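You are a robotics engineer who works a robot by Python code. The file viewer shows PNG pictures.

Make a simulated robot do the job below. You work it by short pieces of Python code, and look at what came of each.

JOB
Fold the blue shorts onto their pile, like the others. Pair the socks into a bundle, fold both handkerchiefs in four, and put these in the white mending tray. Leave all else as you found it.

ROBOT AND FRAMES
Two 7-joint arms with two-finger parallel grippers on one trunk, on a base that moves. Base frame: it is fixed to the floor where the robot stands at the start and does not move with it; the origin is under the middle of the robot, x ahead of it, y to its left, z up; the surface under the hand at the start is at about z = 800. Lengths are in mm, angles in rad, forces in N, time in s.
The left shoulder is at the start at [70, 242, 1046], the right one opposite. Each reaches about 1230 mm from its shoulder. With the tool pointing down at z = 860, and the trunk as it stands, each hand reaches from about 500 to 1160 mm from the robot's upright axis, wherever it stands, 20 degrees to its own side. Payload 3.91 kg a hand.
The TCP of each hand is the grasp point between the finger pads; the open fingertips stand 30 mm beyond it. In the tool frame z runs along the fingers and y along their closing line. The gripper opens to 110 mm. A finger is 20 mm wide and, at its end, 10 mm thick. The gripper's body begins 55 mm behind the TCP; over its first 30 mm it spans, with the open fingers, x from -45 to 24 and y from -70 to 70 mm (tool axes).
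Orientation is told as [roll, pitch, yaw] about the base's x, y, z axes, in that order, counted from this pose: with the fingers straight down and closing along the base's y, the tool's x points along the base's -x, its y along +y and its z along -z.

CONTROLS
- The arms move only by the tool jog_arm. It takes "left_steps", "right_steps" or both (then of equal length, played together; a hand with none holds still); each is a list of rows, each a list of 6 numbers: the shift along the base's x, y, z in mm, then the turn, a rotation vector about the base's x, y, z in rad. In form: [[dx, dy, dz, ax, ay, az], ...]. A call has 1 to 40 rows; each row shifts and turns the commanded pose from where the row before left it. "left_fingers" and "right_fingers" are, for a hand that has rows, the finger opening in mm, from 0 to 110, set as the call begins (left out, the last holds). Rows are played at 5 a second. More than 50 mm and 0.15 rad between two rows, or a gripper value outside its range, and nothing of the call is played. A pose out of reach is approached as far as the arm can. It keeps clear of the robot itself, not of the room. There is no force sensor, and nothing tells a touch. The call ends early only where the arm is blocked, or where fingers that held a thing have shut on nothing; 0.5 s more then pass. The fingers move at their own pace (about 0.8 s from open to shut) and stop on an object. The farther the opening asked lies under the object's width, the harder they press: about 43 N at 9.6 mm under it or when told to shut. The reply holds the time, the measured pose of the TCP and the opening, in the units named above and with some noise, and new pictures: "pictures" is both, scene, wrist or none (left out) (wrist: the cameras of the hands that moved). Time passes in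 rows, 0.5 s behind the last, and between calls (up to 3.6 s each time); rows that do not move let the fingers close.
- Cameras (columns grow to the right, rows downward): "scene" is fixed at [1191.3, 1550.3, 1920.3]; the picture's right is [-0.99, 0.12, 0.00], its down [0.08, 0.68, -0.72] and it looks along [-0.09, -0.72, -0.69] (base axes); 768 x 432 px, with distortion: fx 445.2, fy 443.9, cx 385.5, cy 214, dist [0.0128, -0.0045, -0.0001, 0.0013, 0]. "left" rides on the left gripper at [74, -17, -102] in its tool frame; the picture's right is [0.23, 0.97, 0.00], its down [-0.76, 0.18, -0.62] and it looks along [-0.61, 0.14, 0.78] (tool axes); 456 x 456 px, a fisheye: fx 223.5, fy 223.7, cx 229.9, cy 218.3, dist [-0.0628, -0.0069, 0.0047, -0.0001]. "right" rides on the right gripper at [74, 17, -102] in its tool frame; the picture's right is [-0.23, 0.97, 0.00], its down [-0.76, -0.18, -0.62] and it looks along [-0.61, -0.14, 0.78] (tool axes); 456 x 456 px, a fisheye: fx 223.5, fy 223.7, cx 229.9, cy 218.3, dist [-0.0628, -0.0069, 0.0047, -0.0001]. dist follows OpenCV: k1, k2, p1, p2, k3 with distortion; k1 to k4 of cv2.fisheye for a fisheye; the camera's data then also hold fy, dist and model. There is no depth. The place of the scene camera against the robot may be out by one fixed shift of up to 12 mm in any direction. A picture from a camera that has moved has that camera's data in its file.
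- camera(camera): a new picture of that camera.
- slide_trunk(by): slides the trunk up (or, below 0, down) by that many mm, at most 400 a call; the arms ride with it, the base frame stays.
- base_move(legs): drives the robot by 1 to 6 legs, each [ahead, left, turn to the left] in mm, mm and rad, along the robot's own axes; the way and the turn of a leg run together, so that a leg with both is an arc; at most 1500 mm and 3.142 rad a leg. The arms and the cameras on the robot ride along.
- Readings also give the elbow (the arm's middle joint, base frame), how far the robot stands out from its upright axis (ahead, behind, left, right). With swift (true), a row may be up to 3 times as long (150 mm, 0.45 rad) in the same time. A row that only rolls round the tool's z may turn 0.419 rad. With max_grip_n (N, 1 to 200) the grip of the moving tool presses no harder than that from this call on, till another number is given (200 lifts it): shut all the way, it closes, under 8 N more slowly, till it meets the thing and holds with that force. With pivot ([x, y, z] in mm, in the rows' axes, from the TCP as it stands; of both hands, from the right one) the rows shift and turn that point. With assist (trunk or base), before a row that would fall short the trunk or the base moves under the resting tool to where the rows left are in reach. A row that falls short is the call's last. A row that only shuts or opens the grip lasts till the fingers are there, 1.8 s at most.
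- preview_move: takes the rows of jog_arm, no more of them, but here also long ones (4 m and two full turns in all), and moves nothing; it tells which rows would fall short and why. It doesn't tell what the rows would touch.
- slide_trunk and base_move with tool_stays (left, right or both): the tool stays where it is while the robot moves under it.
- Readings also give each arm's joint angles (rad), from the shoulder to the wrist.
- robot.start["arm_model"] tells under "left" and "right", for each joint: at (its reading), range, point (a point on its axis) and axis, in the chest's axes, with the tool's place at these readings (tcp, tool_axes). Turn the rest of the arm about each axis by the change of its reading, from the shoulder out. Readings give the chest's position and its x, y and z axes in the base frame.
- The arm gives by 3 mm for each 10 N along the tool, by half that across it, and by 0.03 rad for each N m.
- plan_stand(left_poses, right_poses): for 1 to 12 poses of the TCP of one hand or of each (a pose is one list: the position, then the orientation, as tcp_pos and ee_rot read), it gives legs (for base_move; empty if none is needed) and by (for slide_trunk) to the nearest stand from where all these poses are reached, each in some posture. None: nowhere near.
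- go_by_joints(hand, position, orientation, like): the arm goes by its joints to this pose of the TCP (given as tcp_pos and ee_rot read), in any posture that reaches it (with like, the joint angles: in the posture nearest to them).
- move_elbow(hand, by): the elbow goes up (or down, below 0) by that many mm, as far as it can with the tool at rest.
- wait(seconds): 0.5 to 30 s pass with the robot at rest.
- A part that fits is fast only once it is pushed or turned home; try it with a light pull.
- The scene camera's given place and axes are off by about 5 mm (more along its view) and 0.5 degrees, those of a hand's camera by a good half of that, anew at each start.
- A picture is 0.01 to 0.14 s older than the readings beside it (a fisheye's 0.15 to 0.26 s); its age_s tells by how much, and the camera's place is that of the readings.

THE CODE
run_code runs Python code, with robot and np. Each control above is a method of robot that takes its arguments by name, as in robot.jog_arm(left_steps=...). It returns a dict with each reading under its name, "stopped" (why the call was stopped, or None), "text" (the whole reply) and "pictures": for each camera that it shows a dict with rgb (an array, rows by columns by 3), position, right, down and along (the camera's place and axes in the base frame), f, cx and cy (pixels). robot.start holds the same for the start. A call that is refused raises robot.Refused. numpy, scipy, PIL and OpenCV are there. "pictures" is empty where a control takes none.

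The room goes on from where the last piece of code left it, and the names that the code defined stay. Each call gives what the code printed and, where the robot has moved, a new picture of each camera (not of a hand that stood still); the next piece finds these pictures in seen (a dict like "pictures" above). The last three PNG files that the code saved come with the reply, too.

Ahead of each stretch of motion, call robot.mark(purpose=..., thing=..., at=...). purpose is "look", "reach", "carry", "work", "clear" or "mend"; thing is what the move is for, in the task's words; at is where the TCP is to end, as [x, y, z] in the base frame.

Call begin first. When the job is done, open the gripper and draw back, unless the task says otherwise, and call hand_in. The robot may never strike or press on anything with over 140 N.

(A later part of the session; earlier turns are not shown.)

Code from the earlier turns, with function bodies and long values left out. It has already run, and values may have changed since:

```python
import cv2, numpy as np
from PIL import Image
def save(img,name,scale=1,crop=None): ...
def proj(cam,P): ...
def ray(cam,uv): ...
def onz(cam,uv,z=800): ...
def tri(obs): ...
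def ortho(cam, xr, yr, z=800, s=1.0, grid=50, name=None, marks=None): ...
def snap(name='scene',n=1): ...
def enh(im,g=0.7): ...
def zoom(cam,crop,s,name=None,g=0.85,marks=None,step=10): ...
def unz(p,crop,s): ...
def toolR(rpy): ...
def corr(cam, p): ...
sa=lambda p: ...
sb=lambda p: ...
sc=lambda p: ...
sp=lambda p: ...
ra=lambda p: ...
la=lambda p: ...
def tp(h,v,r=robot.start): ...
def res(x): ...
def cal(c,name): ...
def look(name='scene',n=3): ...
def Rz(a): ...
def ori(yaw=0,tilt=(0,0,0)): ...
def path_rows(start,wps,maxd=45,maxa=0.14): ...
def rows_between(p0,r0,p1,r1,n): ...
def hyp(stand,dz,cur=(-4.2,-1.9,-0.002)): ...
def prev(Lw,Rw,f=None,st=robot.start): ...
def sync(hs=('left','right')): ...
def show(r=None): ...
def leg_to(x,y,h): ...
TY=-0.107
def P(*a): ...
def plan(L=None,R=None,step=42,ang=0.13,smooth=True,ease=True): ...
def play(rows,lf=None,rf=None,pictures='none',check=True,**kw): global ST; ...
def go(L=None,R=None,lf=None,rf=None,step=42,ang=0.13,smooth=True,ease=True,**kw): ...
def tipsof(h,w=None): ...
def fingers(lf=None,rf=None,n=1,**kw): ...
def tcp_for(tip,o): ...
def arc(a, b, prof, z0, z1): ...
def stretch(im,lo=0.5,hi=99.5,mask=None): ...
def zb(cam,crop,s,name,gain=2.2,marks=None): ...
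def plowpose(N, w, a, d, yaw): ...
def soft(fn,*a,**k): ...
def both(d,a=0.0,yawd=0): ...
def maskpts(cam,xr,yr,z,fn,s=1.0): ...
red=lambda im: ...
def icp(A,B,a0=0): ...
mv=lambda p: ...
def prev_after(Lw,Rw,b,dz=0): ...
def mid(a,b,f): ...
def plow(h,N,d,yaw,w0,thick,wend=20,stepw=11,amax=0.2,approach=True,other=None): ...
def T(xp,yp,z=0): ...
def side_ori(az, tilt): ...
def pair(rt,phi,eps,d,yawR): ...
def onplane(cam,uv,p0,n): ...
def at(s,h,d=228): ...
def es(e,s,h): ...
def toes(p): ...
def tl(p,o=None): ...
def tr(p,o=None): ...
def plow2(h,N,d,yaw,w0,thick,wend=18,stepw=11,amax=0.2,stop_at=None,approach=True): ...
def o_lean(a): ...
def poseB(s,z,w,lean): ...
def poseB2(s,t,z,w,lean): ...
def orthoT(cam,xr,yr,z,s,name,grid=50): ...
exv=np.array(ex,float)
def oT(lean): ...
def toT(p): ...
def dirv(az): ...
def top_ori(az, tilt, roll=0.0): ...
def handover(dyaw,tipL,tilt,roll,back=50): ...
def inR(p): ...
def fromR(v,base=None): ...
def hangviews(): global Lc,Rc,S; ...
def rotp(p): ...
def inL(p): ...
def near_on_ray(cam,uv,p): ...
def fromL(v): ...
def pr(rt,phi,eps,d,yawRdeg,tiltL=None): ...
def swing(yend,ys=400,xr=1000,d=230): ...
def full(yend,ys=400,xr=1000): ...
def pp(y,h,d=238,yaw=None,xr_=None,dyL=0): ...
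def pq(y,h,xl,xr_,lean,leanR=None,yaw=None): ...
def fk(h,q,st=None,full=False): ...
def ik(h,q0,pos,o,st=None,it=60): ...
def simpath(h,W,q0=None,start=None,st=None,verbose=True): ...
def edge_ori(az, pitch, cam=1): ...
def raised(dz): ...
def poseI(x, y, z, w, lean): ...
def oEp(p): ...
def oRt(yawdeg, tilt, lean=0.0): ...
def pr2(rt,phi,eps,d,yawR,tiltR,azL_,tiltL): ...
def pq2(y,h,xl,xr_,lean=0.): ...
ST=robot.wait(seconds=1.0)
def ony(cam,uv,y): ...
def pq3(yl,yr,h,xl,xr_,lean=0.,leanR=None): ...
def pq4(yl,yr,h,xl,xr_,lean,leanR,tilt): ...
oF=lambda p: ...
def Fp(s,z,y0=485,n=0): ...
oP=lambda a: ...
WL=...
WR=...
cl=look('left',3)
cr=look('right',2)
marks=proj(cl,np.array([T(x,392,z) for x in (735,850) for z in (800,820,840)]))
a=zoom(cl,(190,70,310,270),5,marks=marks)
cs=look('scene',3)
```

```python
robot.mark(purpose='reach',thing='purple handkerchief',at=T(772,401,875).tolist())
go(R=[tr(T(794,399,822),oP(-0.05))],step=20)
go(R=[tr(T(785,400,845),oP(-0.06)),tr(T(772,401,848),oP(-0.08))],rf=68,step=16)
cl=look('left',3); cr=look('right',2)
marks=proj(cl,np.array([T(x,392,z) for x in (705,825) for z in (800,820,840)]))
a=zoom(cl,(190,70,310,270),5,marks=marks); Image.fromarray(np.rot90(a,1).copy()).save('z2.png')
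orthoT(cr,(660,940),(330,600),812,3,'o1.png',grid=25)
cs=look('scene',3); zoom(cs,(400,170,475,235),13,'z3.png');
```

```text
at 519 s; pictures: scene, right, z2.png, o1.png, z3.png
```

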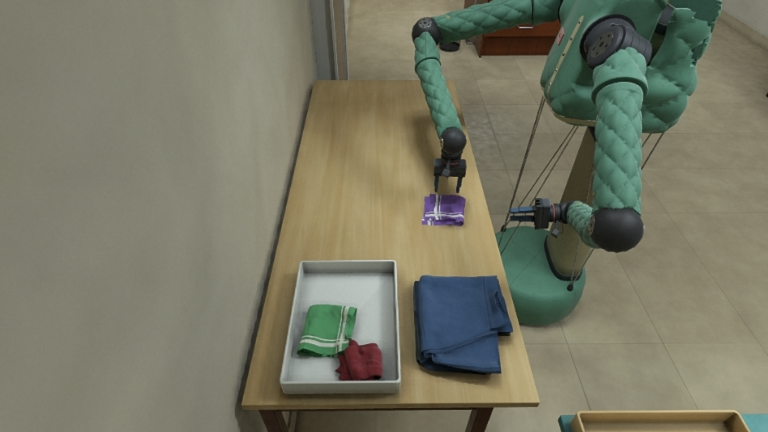

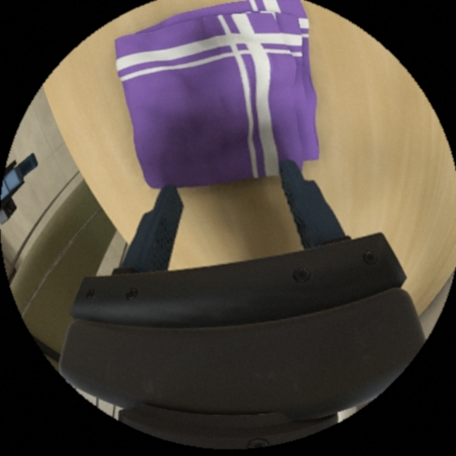

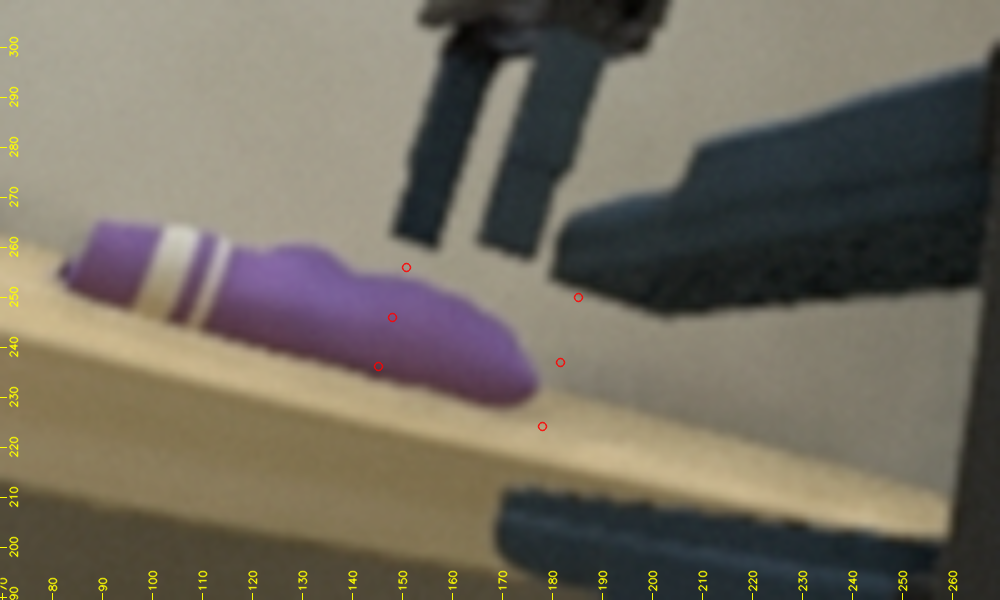

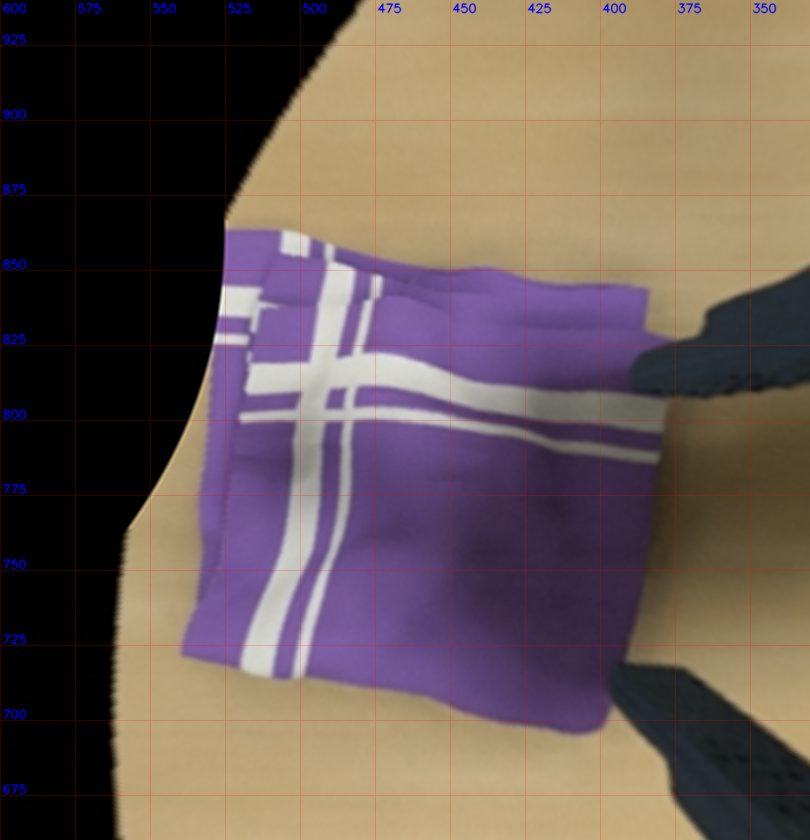

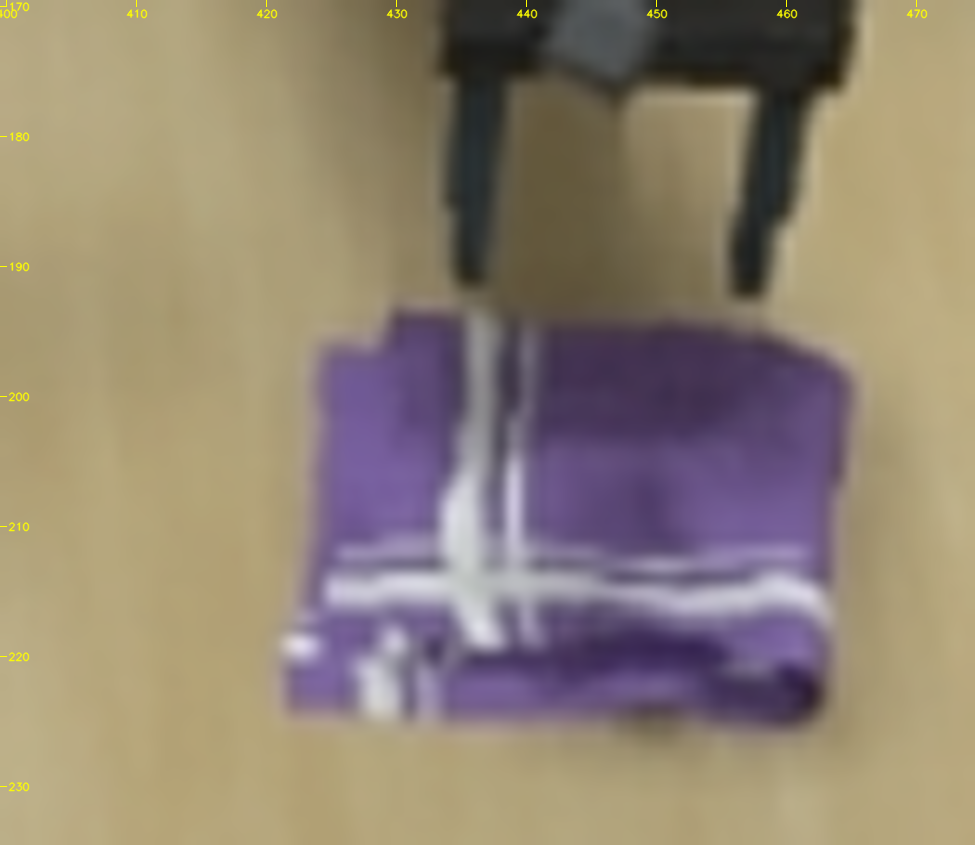

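```python
robot.mark(purpose='work',thing='purple handkerchief',at=T(713,461,831).tolist())
go(R=[tr(T(762,403,830),oP(-0.13)),tr(T(761,403,801.2),oP(-0.13))],rf=74,step=14)
print(tp('right',(0,0,30),ST), ST['right_gripper_width'])
go(R=[tr(T(748,432,801.2),oP(0.65))],step=20,ang=0.11)
cr=look('right',2); orthoT(cr,(580,900),(330,630),808,3,'o1.png',grid=25)
cs=look('scene',3); orthoT(cs,(540,900),(300,650),808,2.6,'o.png',grid=25)
```

```text
[798.462 319.601 803.001] 73.8
at 522 s; pictures: scene, right, o1.png, o.png
```

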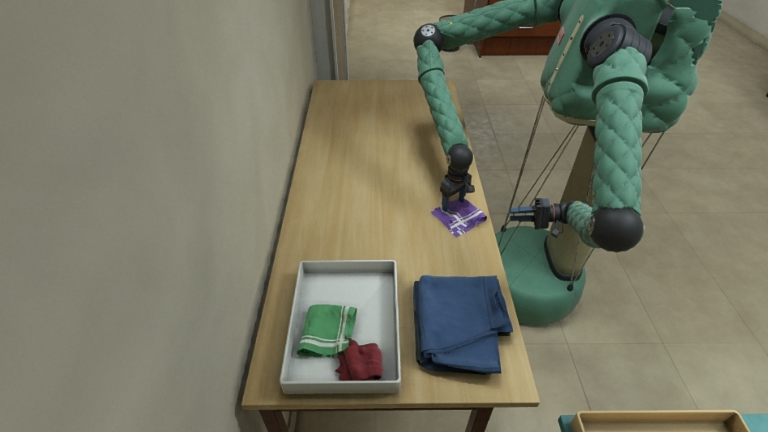

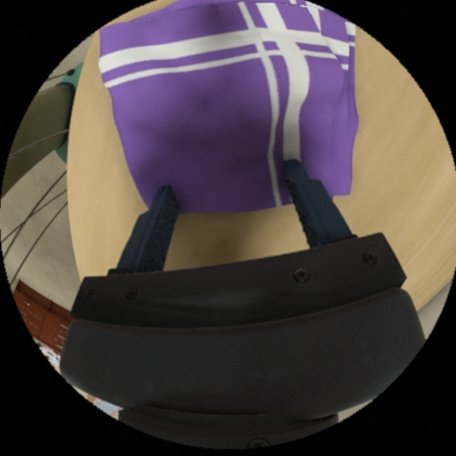

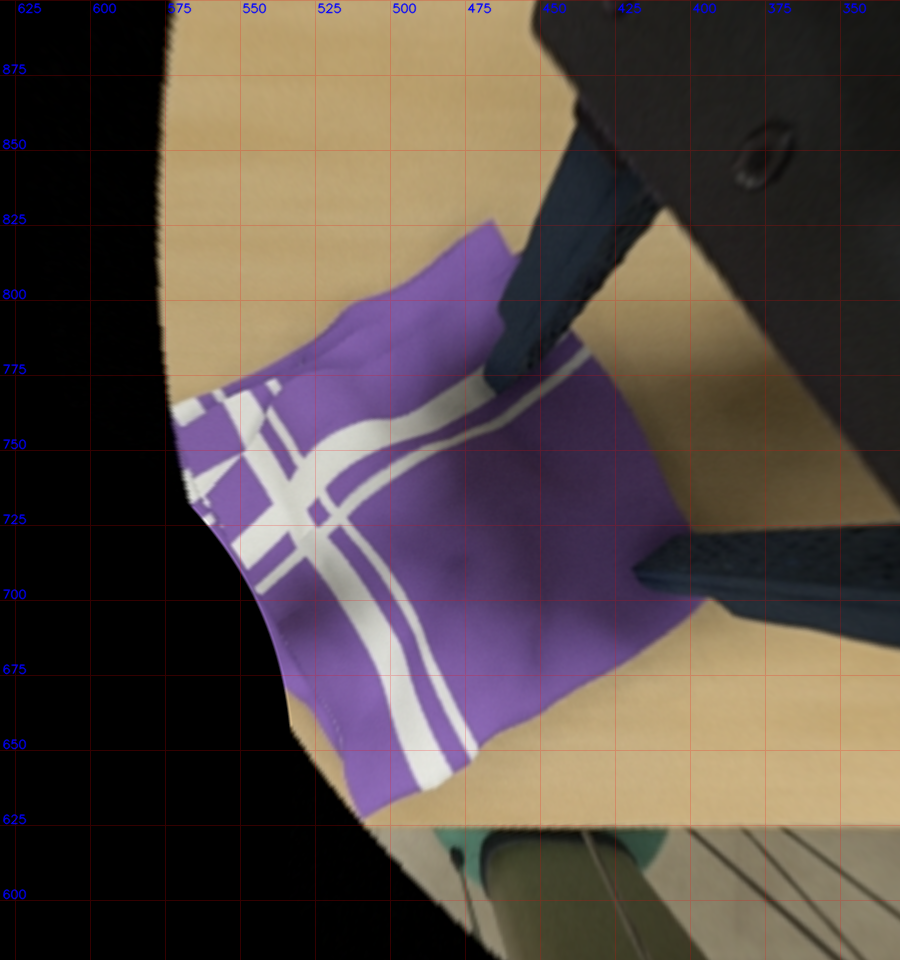

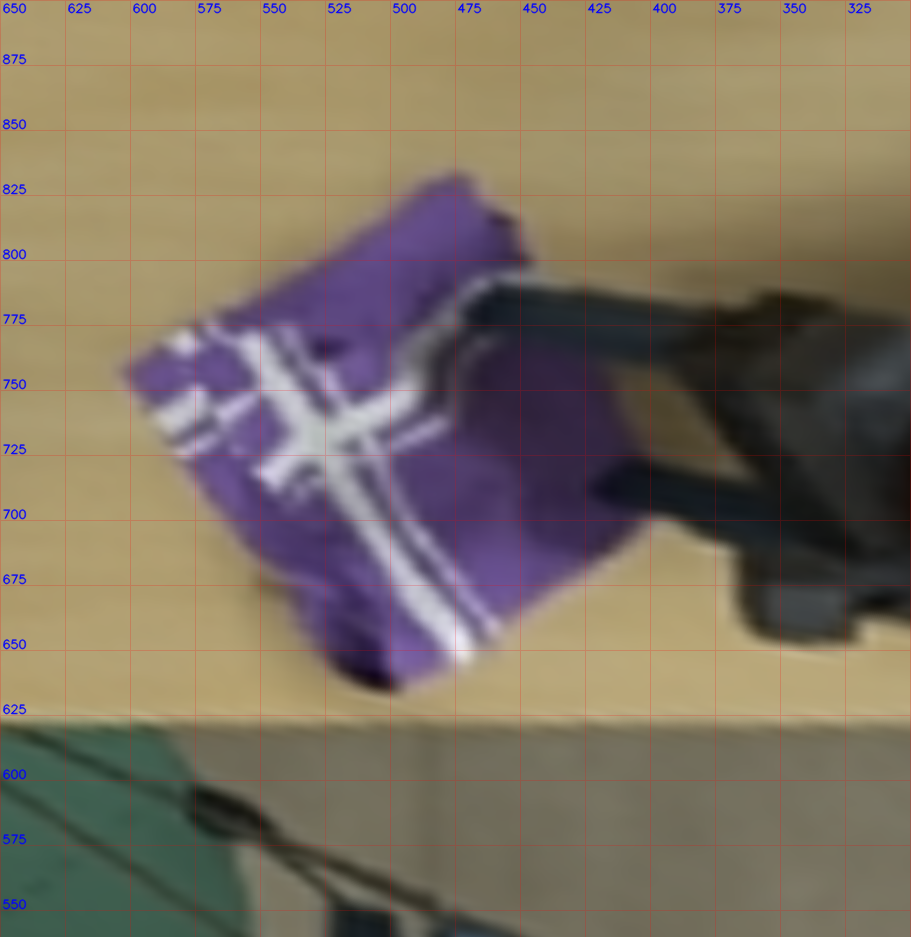

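```python
go(L=[tl(Fp(-68,812),oF(0.15))],R=[tr(T(710,448,801.2),oP(1.50))],lf=64,step=20,ang=0.11)
cr=look('right',2); orthoT(cr,(540,820),(350,630),806,3,'o1.png',grid=25)
cs=look('scene',3); orthoT(cs,(520,880),(300,650),806,2.6,'o.png',grid=25)
cl=look('left',3)
Image.fromarray(np.rot90(cv2.resize(cl['rgb'][40:310,110:340],None,fx=4,fy=4,interpolation=cv2.INTER_CUBIC),1).copy()).save('w.png')
show()
```

```text
left [570.3, 438.9, 818.7] [1.419, 0.0, -1.801] w 64.3 cmd [570.1 438.3 816.5] q [ 0.48  1.18 -2.13  2.21 -1.41 -1.63  0.59] elb [536.0, 844.0, 1155.0]
right [752.8, 370.7, 833.1] [0.0, 0.002, -0.176] w 73.8 cmd [753.8 369.6 831.2] q [ 1.42 -0.17 -2.13  1.71 -1.83  1.07 -1.13] elb [821.0, -61.0, 1277.0]
t 524.7 base [260.7, 152.4, -0.164] chest [268.4, 156.3, 1374.3]
at 525 s; pictures: scene, right, left, o1.png, o.png, w.png
```

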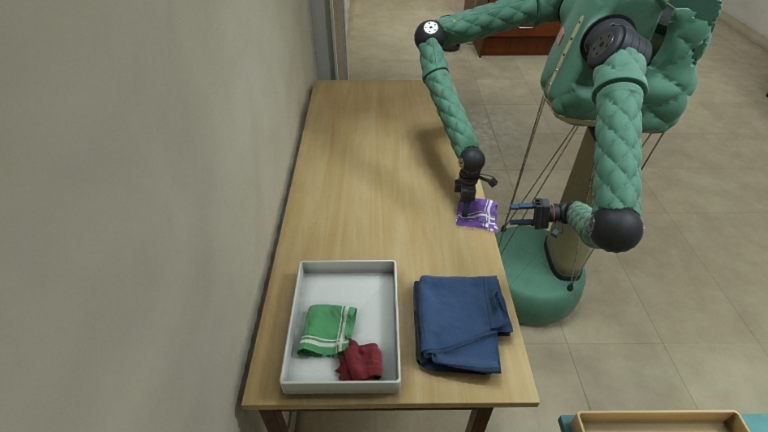

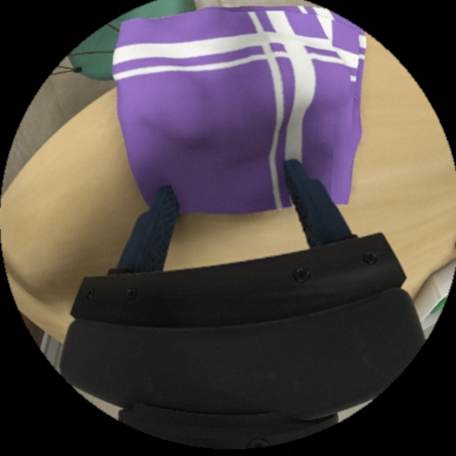

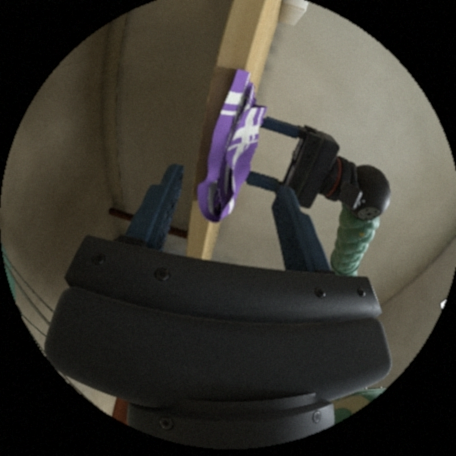

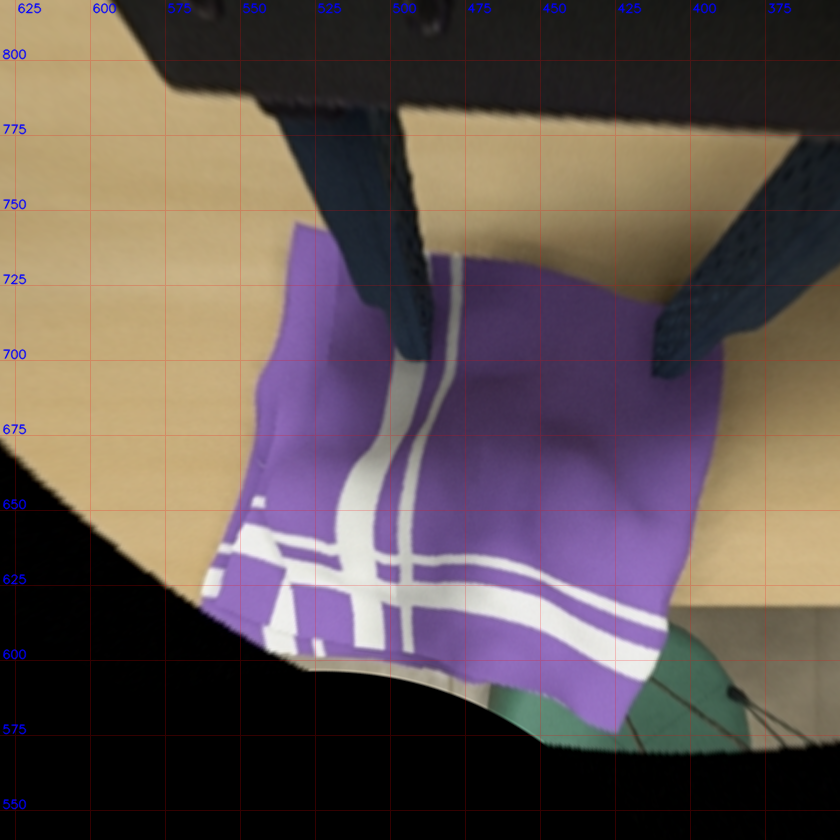

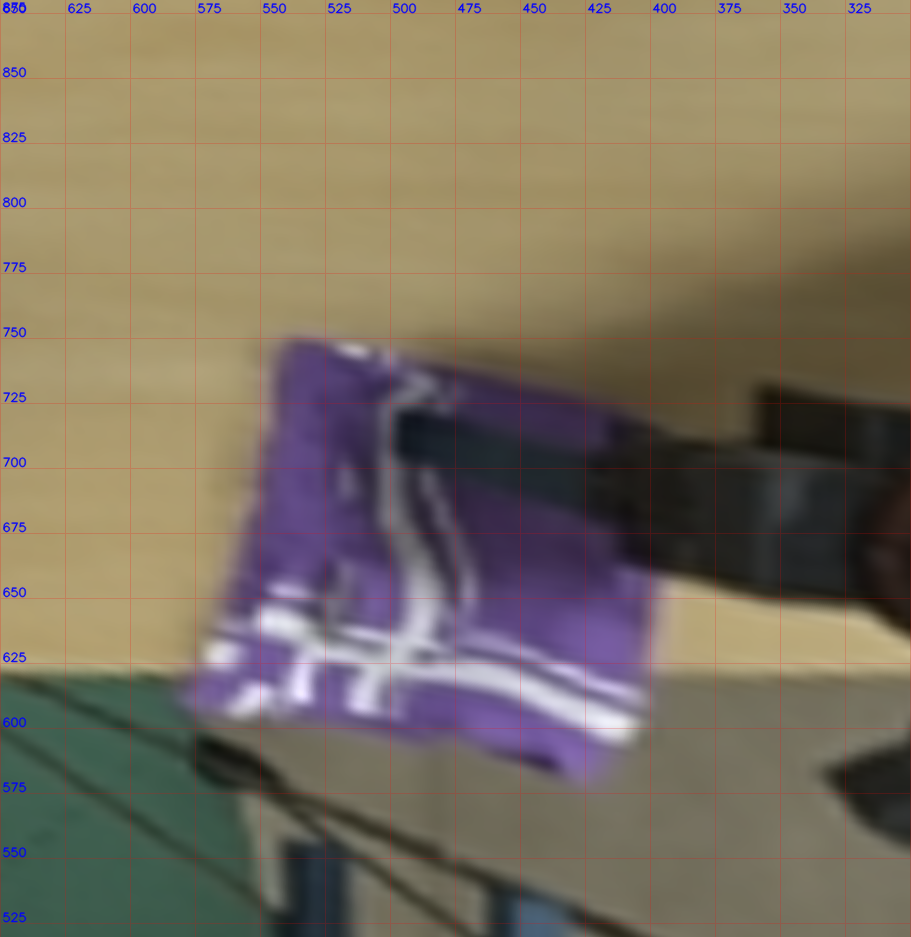

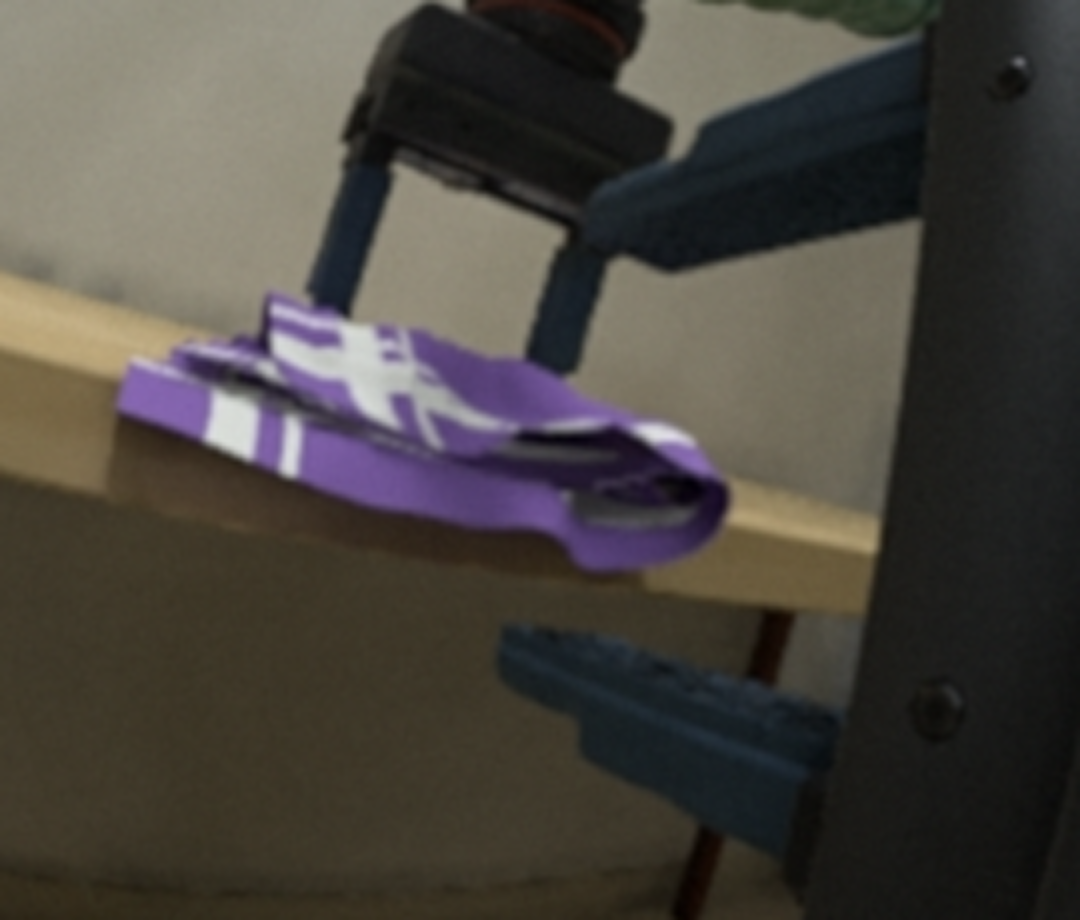

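```python
go(R=[tr(T(695,452,801.2),oP(1.57))],step=8)
cl=look('left',3); cr=look('right',2)
orthoT(cr,(540,820),(350,630),806,3,'o1.png',grid=25)
Image.fromarray(np.rot90(cv2.resize(cl['rgb'][40:310,110:340],None,fx=4,fy=4,interpolation=cv2.INTER_CUBIC),1).copy()).save('w.png')
cs=look('scene',3); orthoT(cs,(520,880),(300,650),806,2.6,'o.png',grid=25)
```

```text
at 526 s; pictures: scene, right, o1.png, w.png, o.png
```

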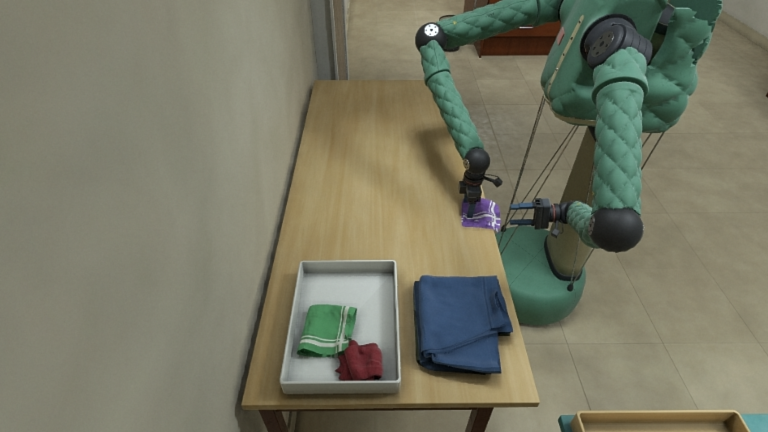

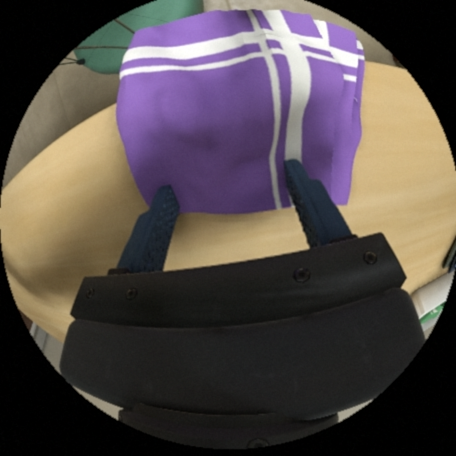

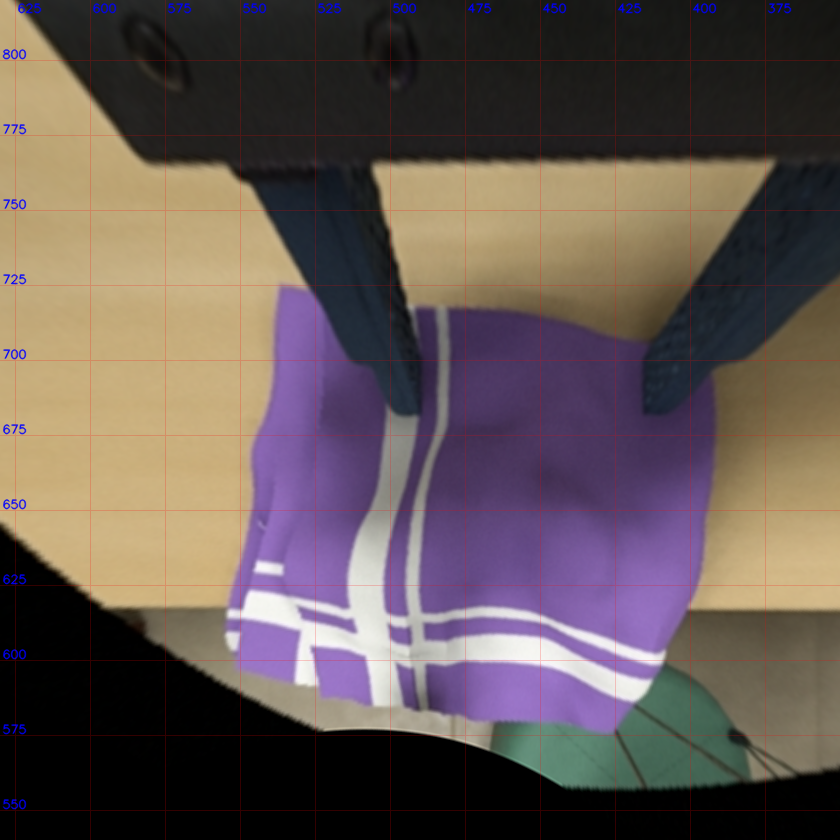

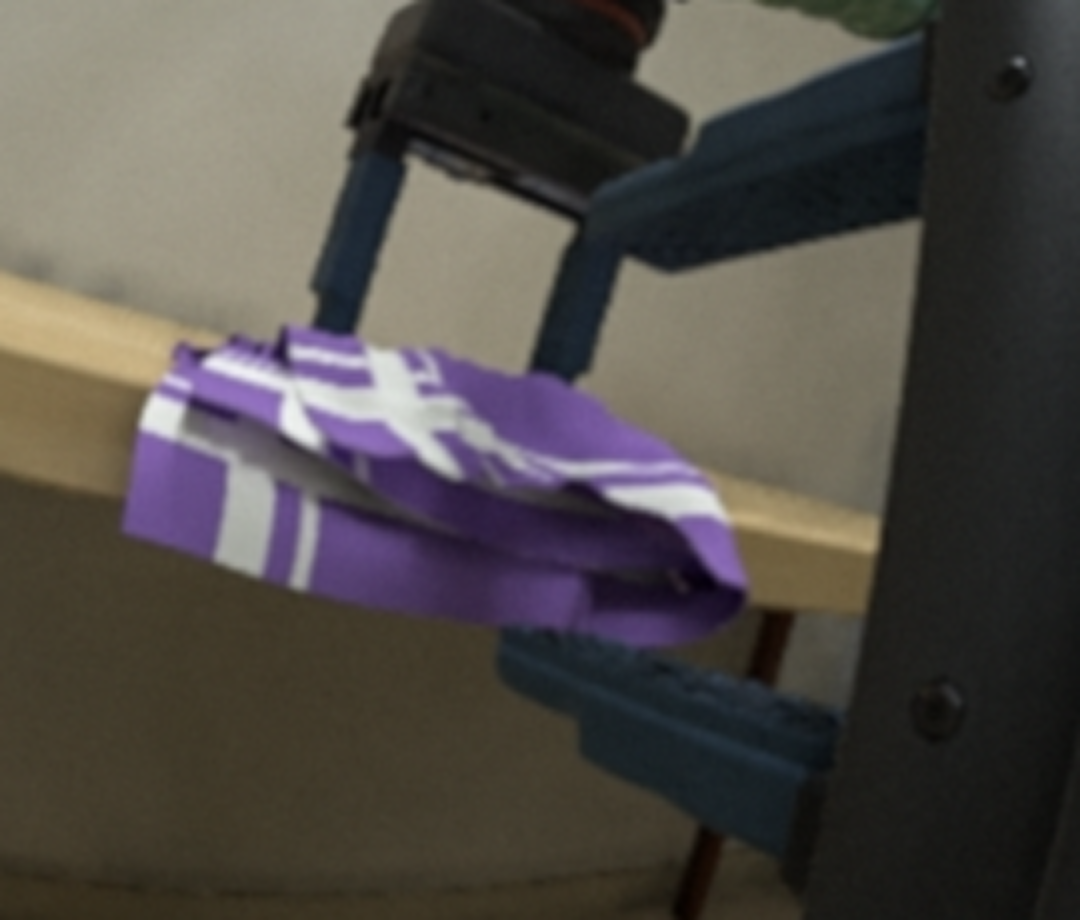

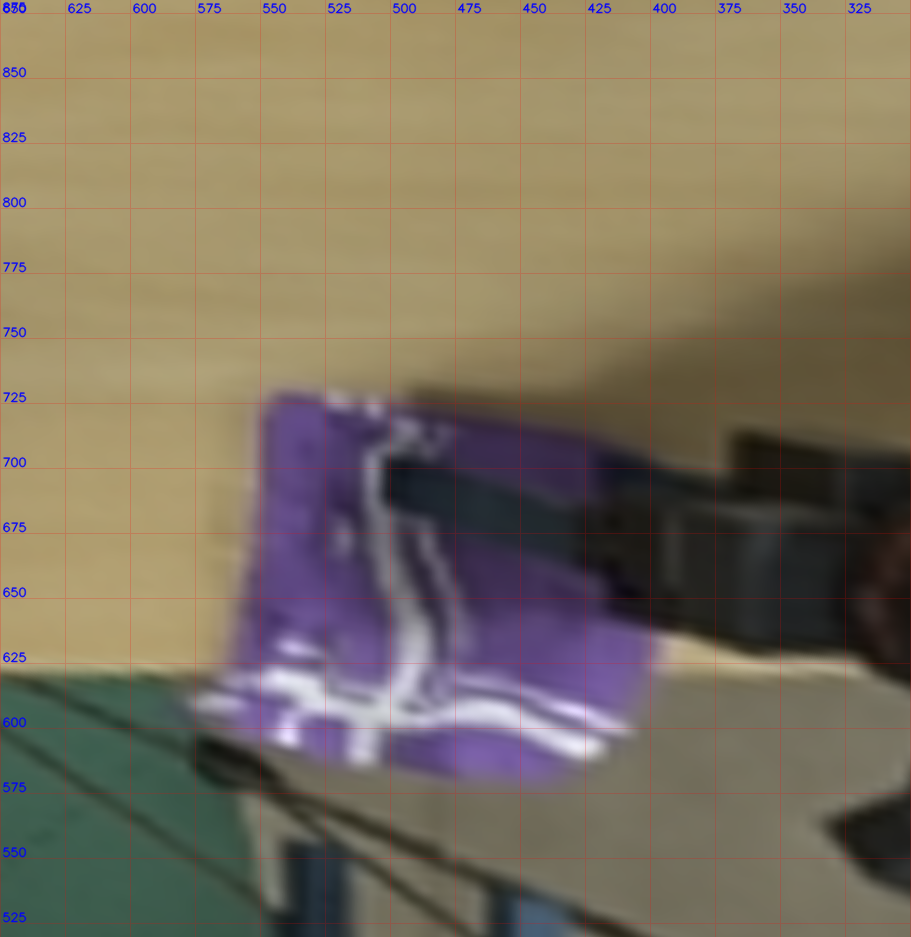

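```python
def rr(X,Y): return (110+(920-Y)/4-0.5,40+X/4-0.5)
for nm,(X,Y) in dict(corner=(125,533),stripe=(245,568),mid=(420,612),mid2=(580,630),loop=(660,645)).items():
    d=ray(cl,rr(X,Y))[0]; o=np.array(cl['position'])
    out=[]
    for xx in (580,590,600):
        t=(xx-o@exv)/(d@exv); out.append(toT(o+t*d))
    print(nm,out)
for p in (0.15,0.0,-0.12,-0.25):
    W=[tl(Fp(-55,796),oF(p)),tl(Fp(-2,800),oF(p))]
    print(p,prev(W,None,st=ST)); simpath('left',W)
```

```text
corner [array([580., 562., 777.]), array([590., 561., 774.]), array([600., 560., 772.])]
stripe [array([580., 538., 775.]), array([590., 535., 772.]), array([600., 532., 769.])]
mid [array([580., 500., 771.]), array([590., 495., 769.]), array([600., 489., 766.])]
mid2 [array([580., 460., 771.]), array([590., 452., 768.]), array([600., 443., 766.])]
loop [array([580., 435., 769.]), array([590., 425., 766.]), array([600., 415., 763.])]
0.15 every row is in reach
 q [ 0.49  1.14 -2.11  2.16 -1.37 -1.61  0.62] err 0.0 elbowT [ 453.  893. 1142.] wristT [346. 518. 829.]
 q [ 0.56  1.14 -2.08  2.16 -1.29 -1.54  0.61] err 0.0 elbowT [ 469.  892. 1150.] wristT [399. 511. 833.]
0.0 every row is in reach
 q [ 0.46  1.1  -2.1   2.09 -1.48 -1.71  0.64] err 0.0 elbowT [ 455.  882. 1121.] wristT [344. 518. 796.]
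 q [ 0.54  1.1  -2.08  2.09 -1.41 -1.65  0.65] err 0.0 elbowT [ 475.  880. 1129.] wristT [397. 512. 800.]
-0.12 every row is in reach
 q [ 0.43  1.07 -2.07  2.03 -1.57 -1.78  0.65] err 0.0 elbowT [ 453.  873. 1105.] wristT [346. 518. 770.]
 q [ 0.52  1.07 -2.07  2.03 -1.5  -1.73  0.66] err 0.0 elbowT [ 478.  870. 1113.] wristT [398. 511. 774.]
-0.25 every row is in reach
 q [ 0.38  1.05 -2.    1.96 -1.67 -1.84  0.66] err 0.0 elbowT [ 445.  865. 1089.] wristT [351. 517. 742.]
 q [ 0.48  1.04 -2.03  1.96 -1.6  -1.8   0.67] err 0.0 elbowT [ 475.  861. 1096.] wristT [403. 511. 746.]
at 526 s; pictures: scene
```

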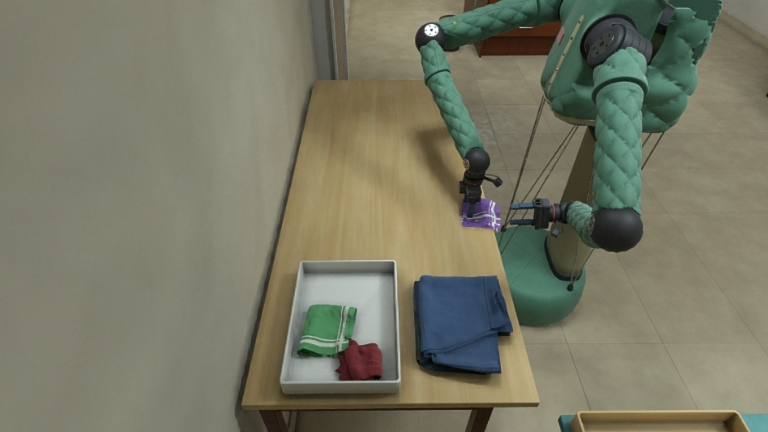

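```python
robot.mark(purpose='reach',thing='purple handkerchief',at=tl(Fp(-3,801,n=6),oF(-0.05))[0].tolist())
go(L=[tl(Fp(-48,798,n=6),oF(-0.03)),tl(Fp(-3,801,n=6),oF(-0.05))],R=[tr(T(702,452,801.2),oP(1.57)),tr(T(703,452,801.2),oP(1.57))],lf=72,step=16)
cl=look('left',3); cr=look('right',2)
orthoT(cr,(540,820),(350,630),806,3,'o1.png',grid=25)
Image.fromarray(np.rot90(cv2.resize(cl['rgb'][20:290,110:340],None,fx=4,fy=4,interpolation=cv2.INTER_CUBIC),1).copy()).save('w.png')
print(toT(tp('left',(0,0,30),ST)))
```

```text
[615. 492. 803.]
at 527 s; pictures: scene, right, left, o1.png, w.png
```

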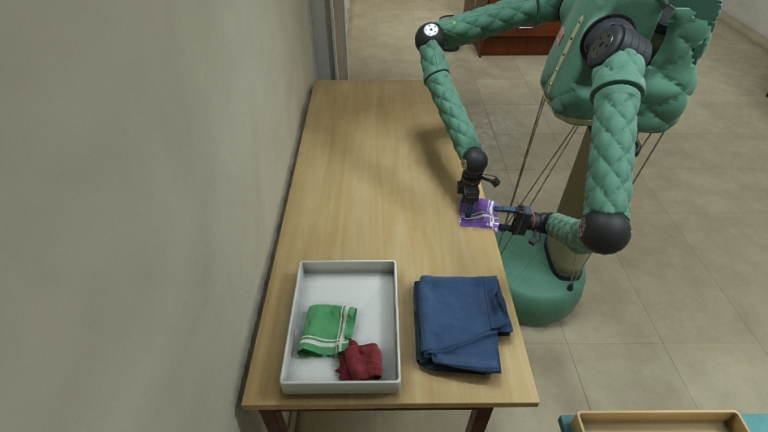

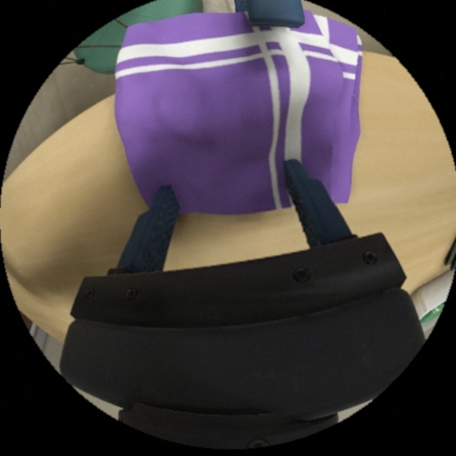

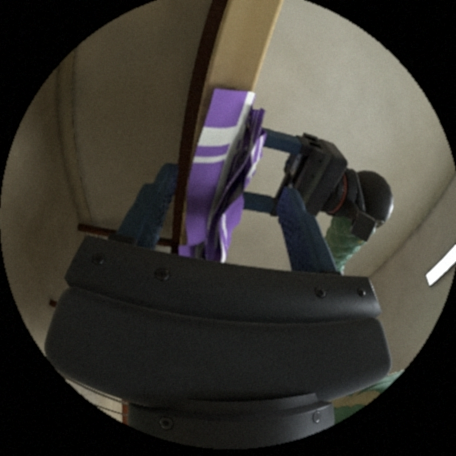

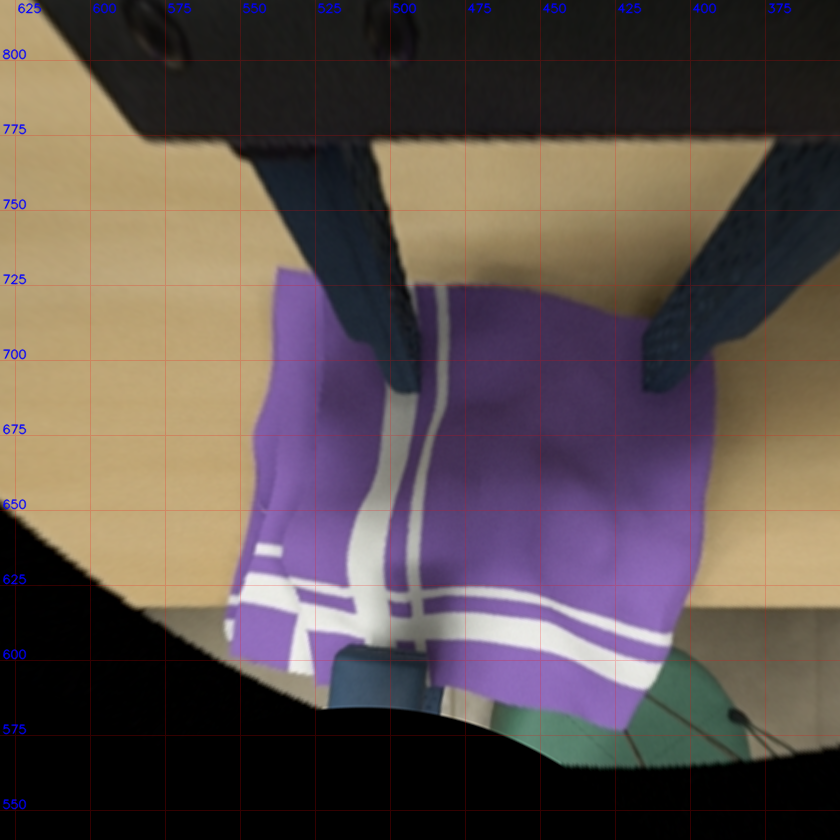

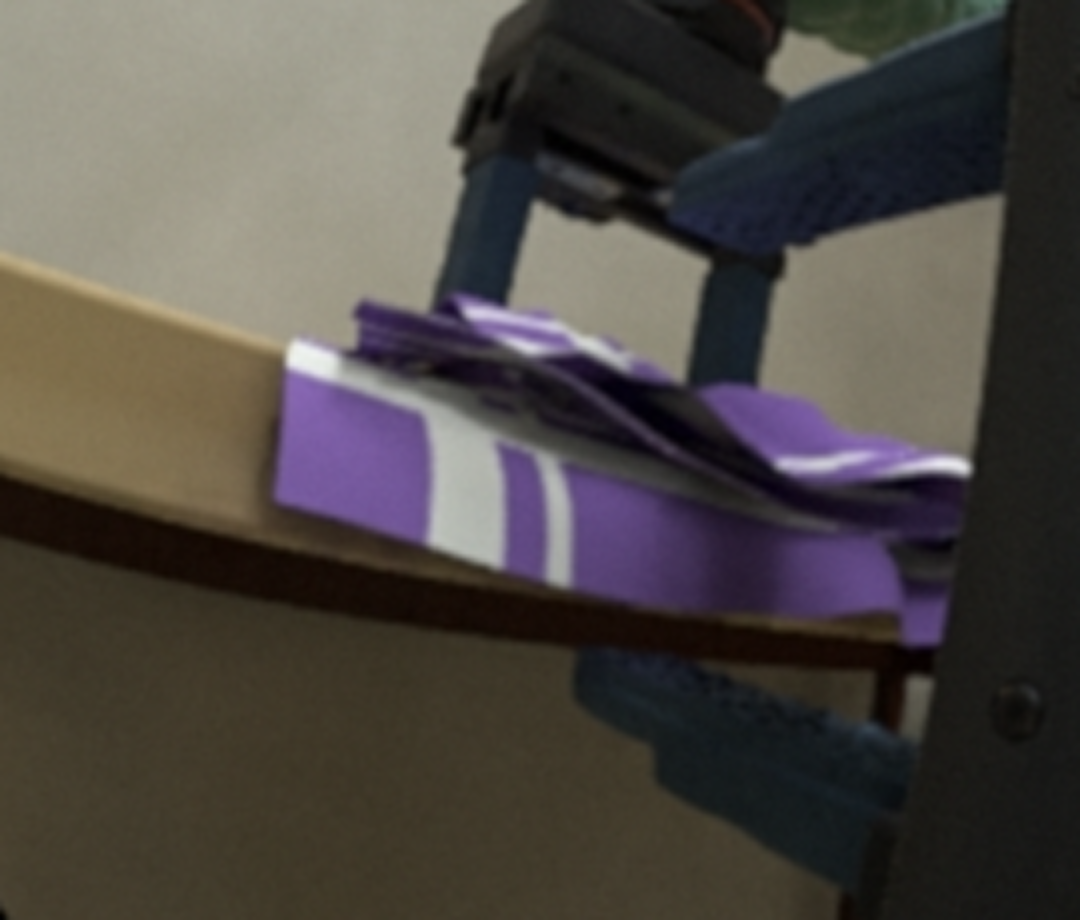

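```python
go(L=[tl(Fp(-6,801,n=6),oF(-0.05))],lf=22,step=1.6)
cl=look('left',3)
Image.fromarray(np.rot90(cv2.resize(cl['rgb'][20:290,110:340],None,fx=4,fy=4,interpolation=cv2.INTER_CUBIC),1).copy()).save('w.png')
print(toT(tp('left',(0,0,30),ST)),ST['left_gripper_width'])
```

```text
[612. 493. 803.] 22.1
at 528 s; pictures: scene, left, w.png
```

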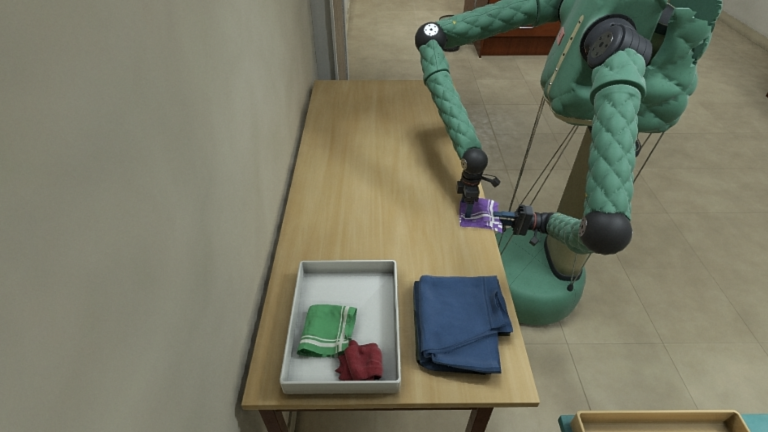

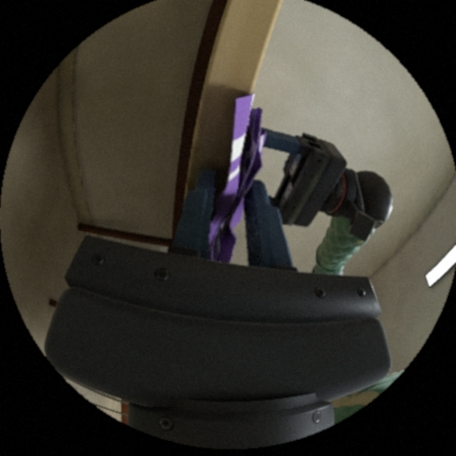

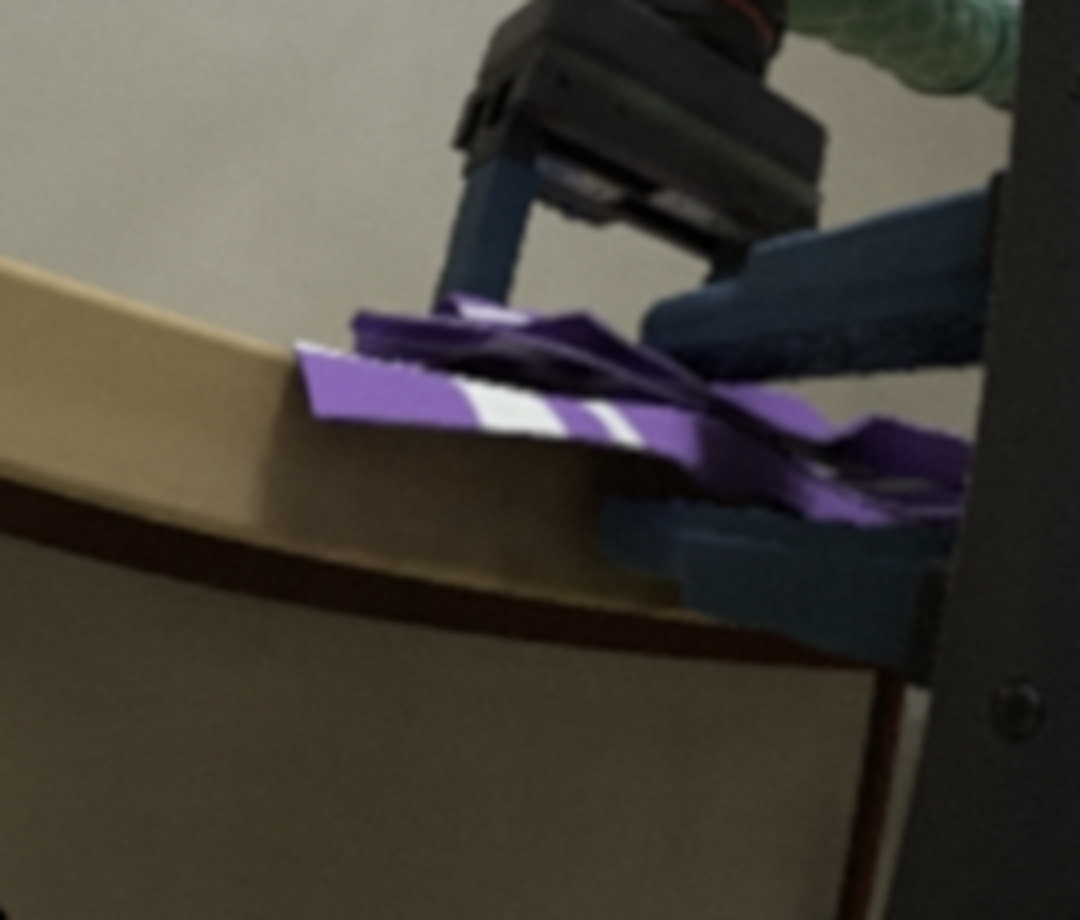

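```python
go(L=[tl(Fp(-2,801,n=6),oF(-0.03))],step=4)
soft(fingers,lf=0,n=1)
print(toT(tp('left',(0,0,30),ST)),ST['left_gripper_width'])
cl=look('left',3); cr=look('right',2)
Image.fromarray(np.rot90(cv2.resize(cl['rgb'][20:290,110:340],None,fx=4,fy=4,interpolation=cv2.INTER_CUBIC),1).copy()).save('w.png')
orthoT(cr,(540,820),(350,630),806,3,'o1.png',grid=25)
oG=lambda az,p: edge_ori(TY+az,p,1)
for azf,pf in ((-1.5,0.85),(-1.5,1.0),(-1.35,0.95),(-1.5,1.15)):
    WC=[tl(T(620,492,825),oG(-0.12,0.03)),tl(T(645,495,880),oG(-0.12,0.15)),tl(T(745,545,975),oG(-0.25,0.35)),tl(T(930,700,1030),oG(-0.8,0.7)),tl(T(1088,835,1010),oG(azf,pf)),tl(T(1080,828,915),oG(azf,pf)),tl(T(1076,877,819),oG(azf,pf)),tl(T(1076,912,845),oG(azf,pf))]
    print(azf,pf,prev(WC,None,st=ST)); simpath('left',WC[:]) 
```

```text
[616. 491. 803.] 3.1
-1.5 0.85 every row is in reach
 q [ 0.51  1.17 -2.01  2.16 -1.4  -1.58  0.62] err 0.0 elbowT [ 456.  898. 1153.] wristT [402. 518. 832.]
 q [ 0.59  1.28 -2.    2.32 -1.26 -1.44  0.55] err 0.0 elbowT [ 444.  924. 1209.] wristT [429. 521. 913.]
 q [ 0.86  1.58 -1.85  2.44 -0.88 -0.86  0.46] err 0.0 elbowT [ 370.  961. 1345.] wristT [ 545.  596. 1050.]
 q [-0.42  1.85 -0.22  1.91 -0.11  0.3  -0.1 ] err 0.0 elbowT [ 443.  938. 1488.] wristT [ 813.  821. 1172.]
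 q [-1.15  2.37  0.    0.96  0.37  1.29 -0.75] err 0.232 elbowT [ 712.  780. 1497.] wristT [1089.  979. 1235.]
 q [-1.15  2.38  0.    0.96  0.46  1.24 -0.85] err 0.625 elbowT [ 717.  774. 1500.] wristT [1097.  972. 1241.]
 q [-1.15  2.35  0.    0.83  0.55  1.29 -0.96] err 1.163 elbowT [ 708.  785. 1495.] wristT [1096. 1021. 1285.]
 q [-1.15  2.33  0.    0.76  0.53  1.36 -0.94] err 1.157 elbowT [ 699.  796. 1491.] wristT [1086. 1057. 1310.]
-1.5 1.0 every row is in reach
 q [ 0.51  1.17 -2.01  2.16 -1.4  -1.58  0.62] err 0.0 elbowT [ 456.  898. 1153.] wristT [402. 518. 832.]
 q [ 0.59  1.28 -2.    2.32 -1.26 -1.44  0.55] err 0.0 elbowT [ 444.  924. 1209.] wristT [429. 521. 913.]
 q [ 0.86  1.58 -1.85  2.44 -0.88 -0.86  0.46] err 0.0 elbowT [ 370.  961. 1345.] wristT [ 545.  596. 1050.]
 q [-0.42  1.85 -0.22  1.91 -0.11  0.3  -0.1 ] err 0.0 elbowT [ 443.  938. 1488.] wristT [ 813.  821. 1172.]
 q [-1.15  2.36  0.04  1.03  0.17  1.15 -0.65] err 0.057 elbowT [ 710.  783. 1496.] wristT [1083.  953. 1210.]
 q [-1.15  2.4   0.    1.02  0.33  1.09 -0.78] err 0.474 elbowT [ 722.  767. 1502.] wristT [1095.  946. 1221.]
 q [-1.15  2.37  0.    0.89  0.43  1.13 -0.9 ] err 1.02 elbowT [ 714.  778. 1498.] wristT [1101.  995. 1266.]
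 q [-1.15  2.35  0.    0.82  0.41  1.21 -0.88] err 1.01 elbowT [ 705.  788. 1494.] wristT [1093. 1030. 1289.]
-1.35 0.95 every row is in reach
 q [ 0.51  1.17 -2.01  2.16 -1.4  -1.58  0.62] err 0.0 elbowT [ 456.  898. 1153.] wristT [402. 518. 832.]
 q [ 0.59  1.28 -2.    2.32 -1.26 -1.44  0.55] err 0.0 elbowT [ 444.  924. 1209.] wristT [429. 521. 913.]
 q [ 0.86  1.58 -1.85  2.44 -0.88 -0.86  0.46] err 0.0 elbowT [ 370.  961. 1345.] wristT [ 545.  596. 1050.]
 q [-0.42  1.85 -0.22  1.91 -0.11  0.3  -0.1 ] err 0.0 elbowT [ 443.  938. 1488.] wristT [ 813.  821. 1172.]
 q [-1.15  2.27  0.15  1.08  0.1   1.08 -0.5 ] err 0.006 elbowT [ 681.  816. 1483.] wristT [1060.  960. 1190.]
 q [-1.15  2.37  0.    1.05  0.42  1.04 -0.72] err 0.43 elbowT [ 713.  778. 1498.] wristT [1076.  952. 1200.]
 q [-1.15  2.35  0.    0.92  0.53  1.1  -0.84] err 0.995 elbowT [ 707.  786. 1495.] wristT [1086. 1001. 1248.]
 q [-1.15  2.32  0.    0.85  0.5   1.17 -0.82] err 0.983 elbowT [ 698.  797. 1491.] wristT [1078. 1036. 1270.]
-1.5 1.15 every row is in reach
 q [ 0.51  1.17 -2.01  2.16 -1.4  -1.58  0.62] err 0.0 elbowT [ 456.  898. 1153.] wristT [402. 518. 832.]
 q [ 0.59  1.28 -2.    2.32 -1.26 -1.44  0.55] err 0.0 elbowT [ 444.  924. 1209.] wristT [429. 521. 913.]
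 q [ 0.86  1.58 -1.85  2.44 -0.88 -0.86  0.46] err 0.0 elbowT [ 370.  961. 1345.] wristT [ 545.  596. 1050.]
 q [-0.42  1.85 -0.22  1.91 -0.11  0.3  -0.1 ] err 0.0 elbowT [ 443.  938. 1488.] wristT [ 813.  821. 1172.]
 q [-1.13  2.3   0.17  1.11 -0.16  1.04 -0.45] err 0.0 elbowT [ 689.  803. 1497.] wristT [1082.  925. 1211.]
 q [-1.15  2.42  0.    1.08  0.18  0.96 -0.68] err 0.339 elbowT [ 728.  760. 1505.] wristT [1093.  917. 1201.]
 q [-1.15  2.39  0.    0.95  0.3   0.98 -0.81] err 0.891 elbowT [ 721.  769. 1502.] wristT [1104.  966. 1247.]
 q [-1.15  2.37  0.    0.88  0.28  1.05 -0.8 ] err 0.875 elbowT [ 712.  780. 1497.] wristT [1098. 1001. 1268.]
at 530 s; pictures: scene, left, w.png, o1.png
```

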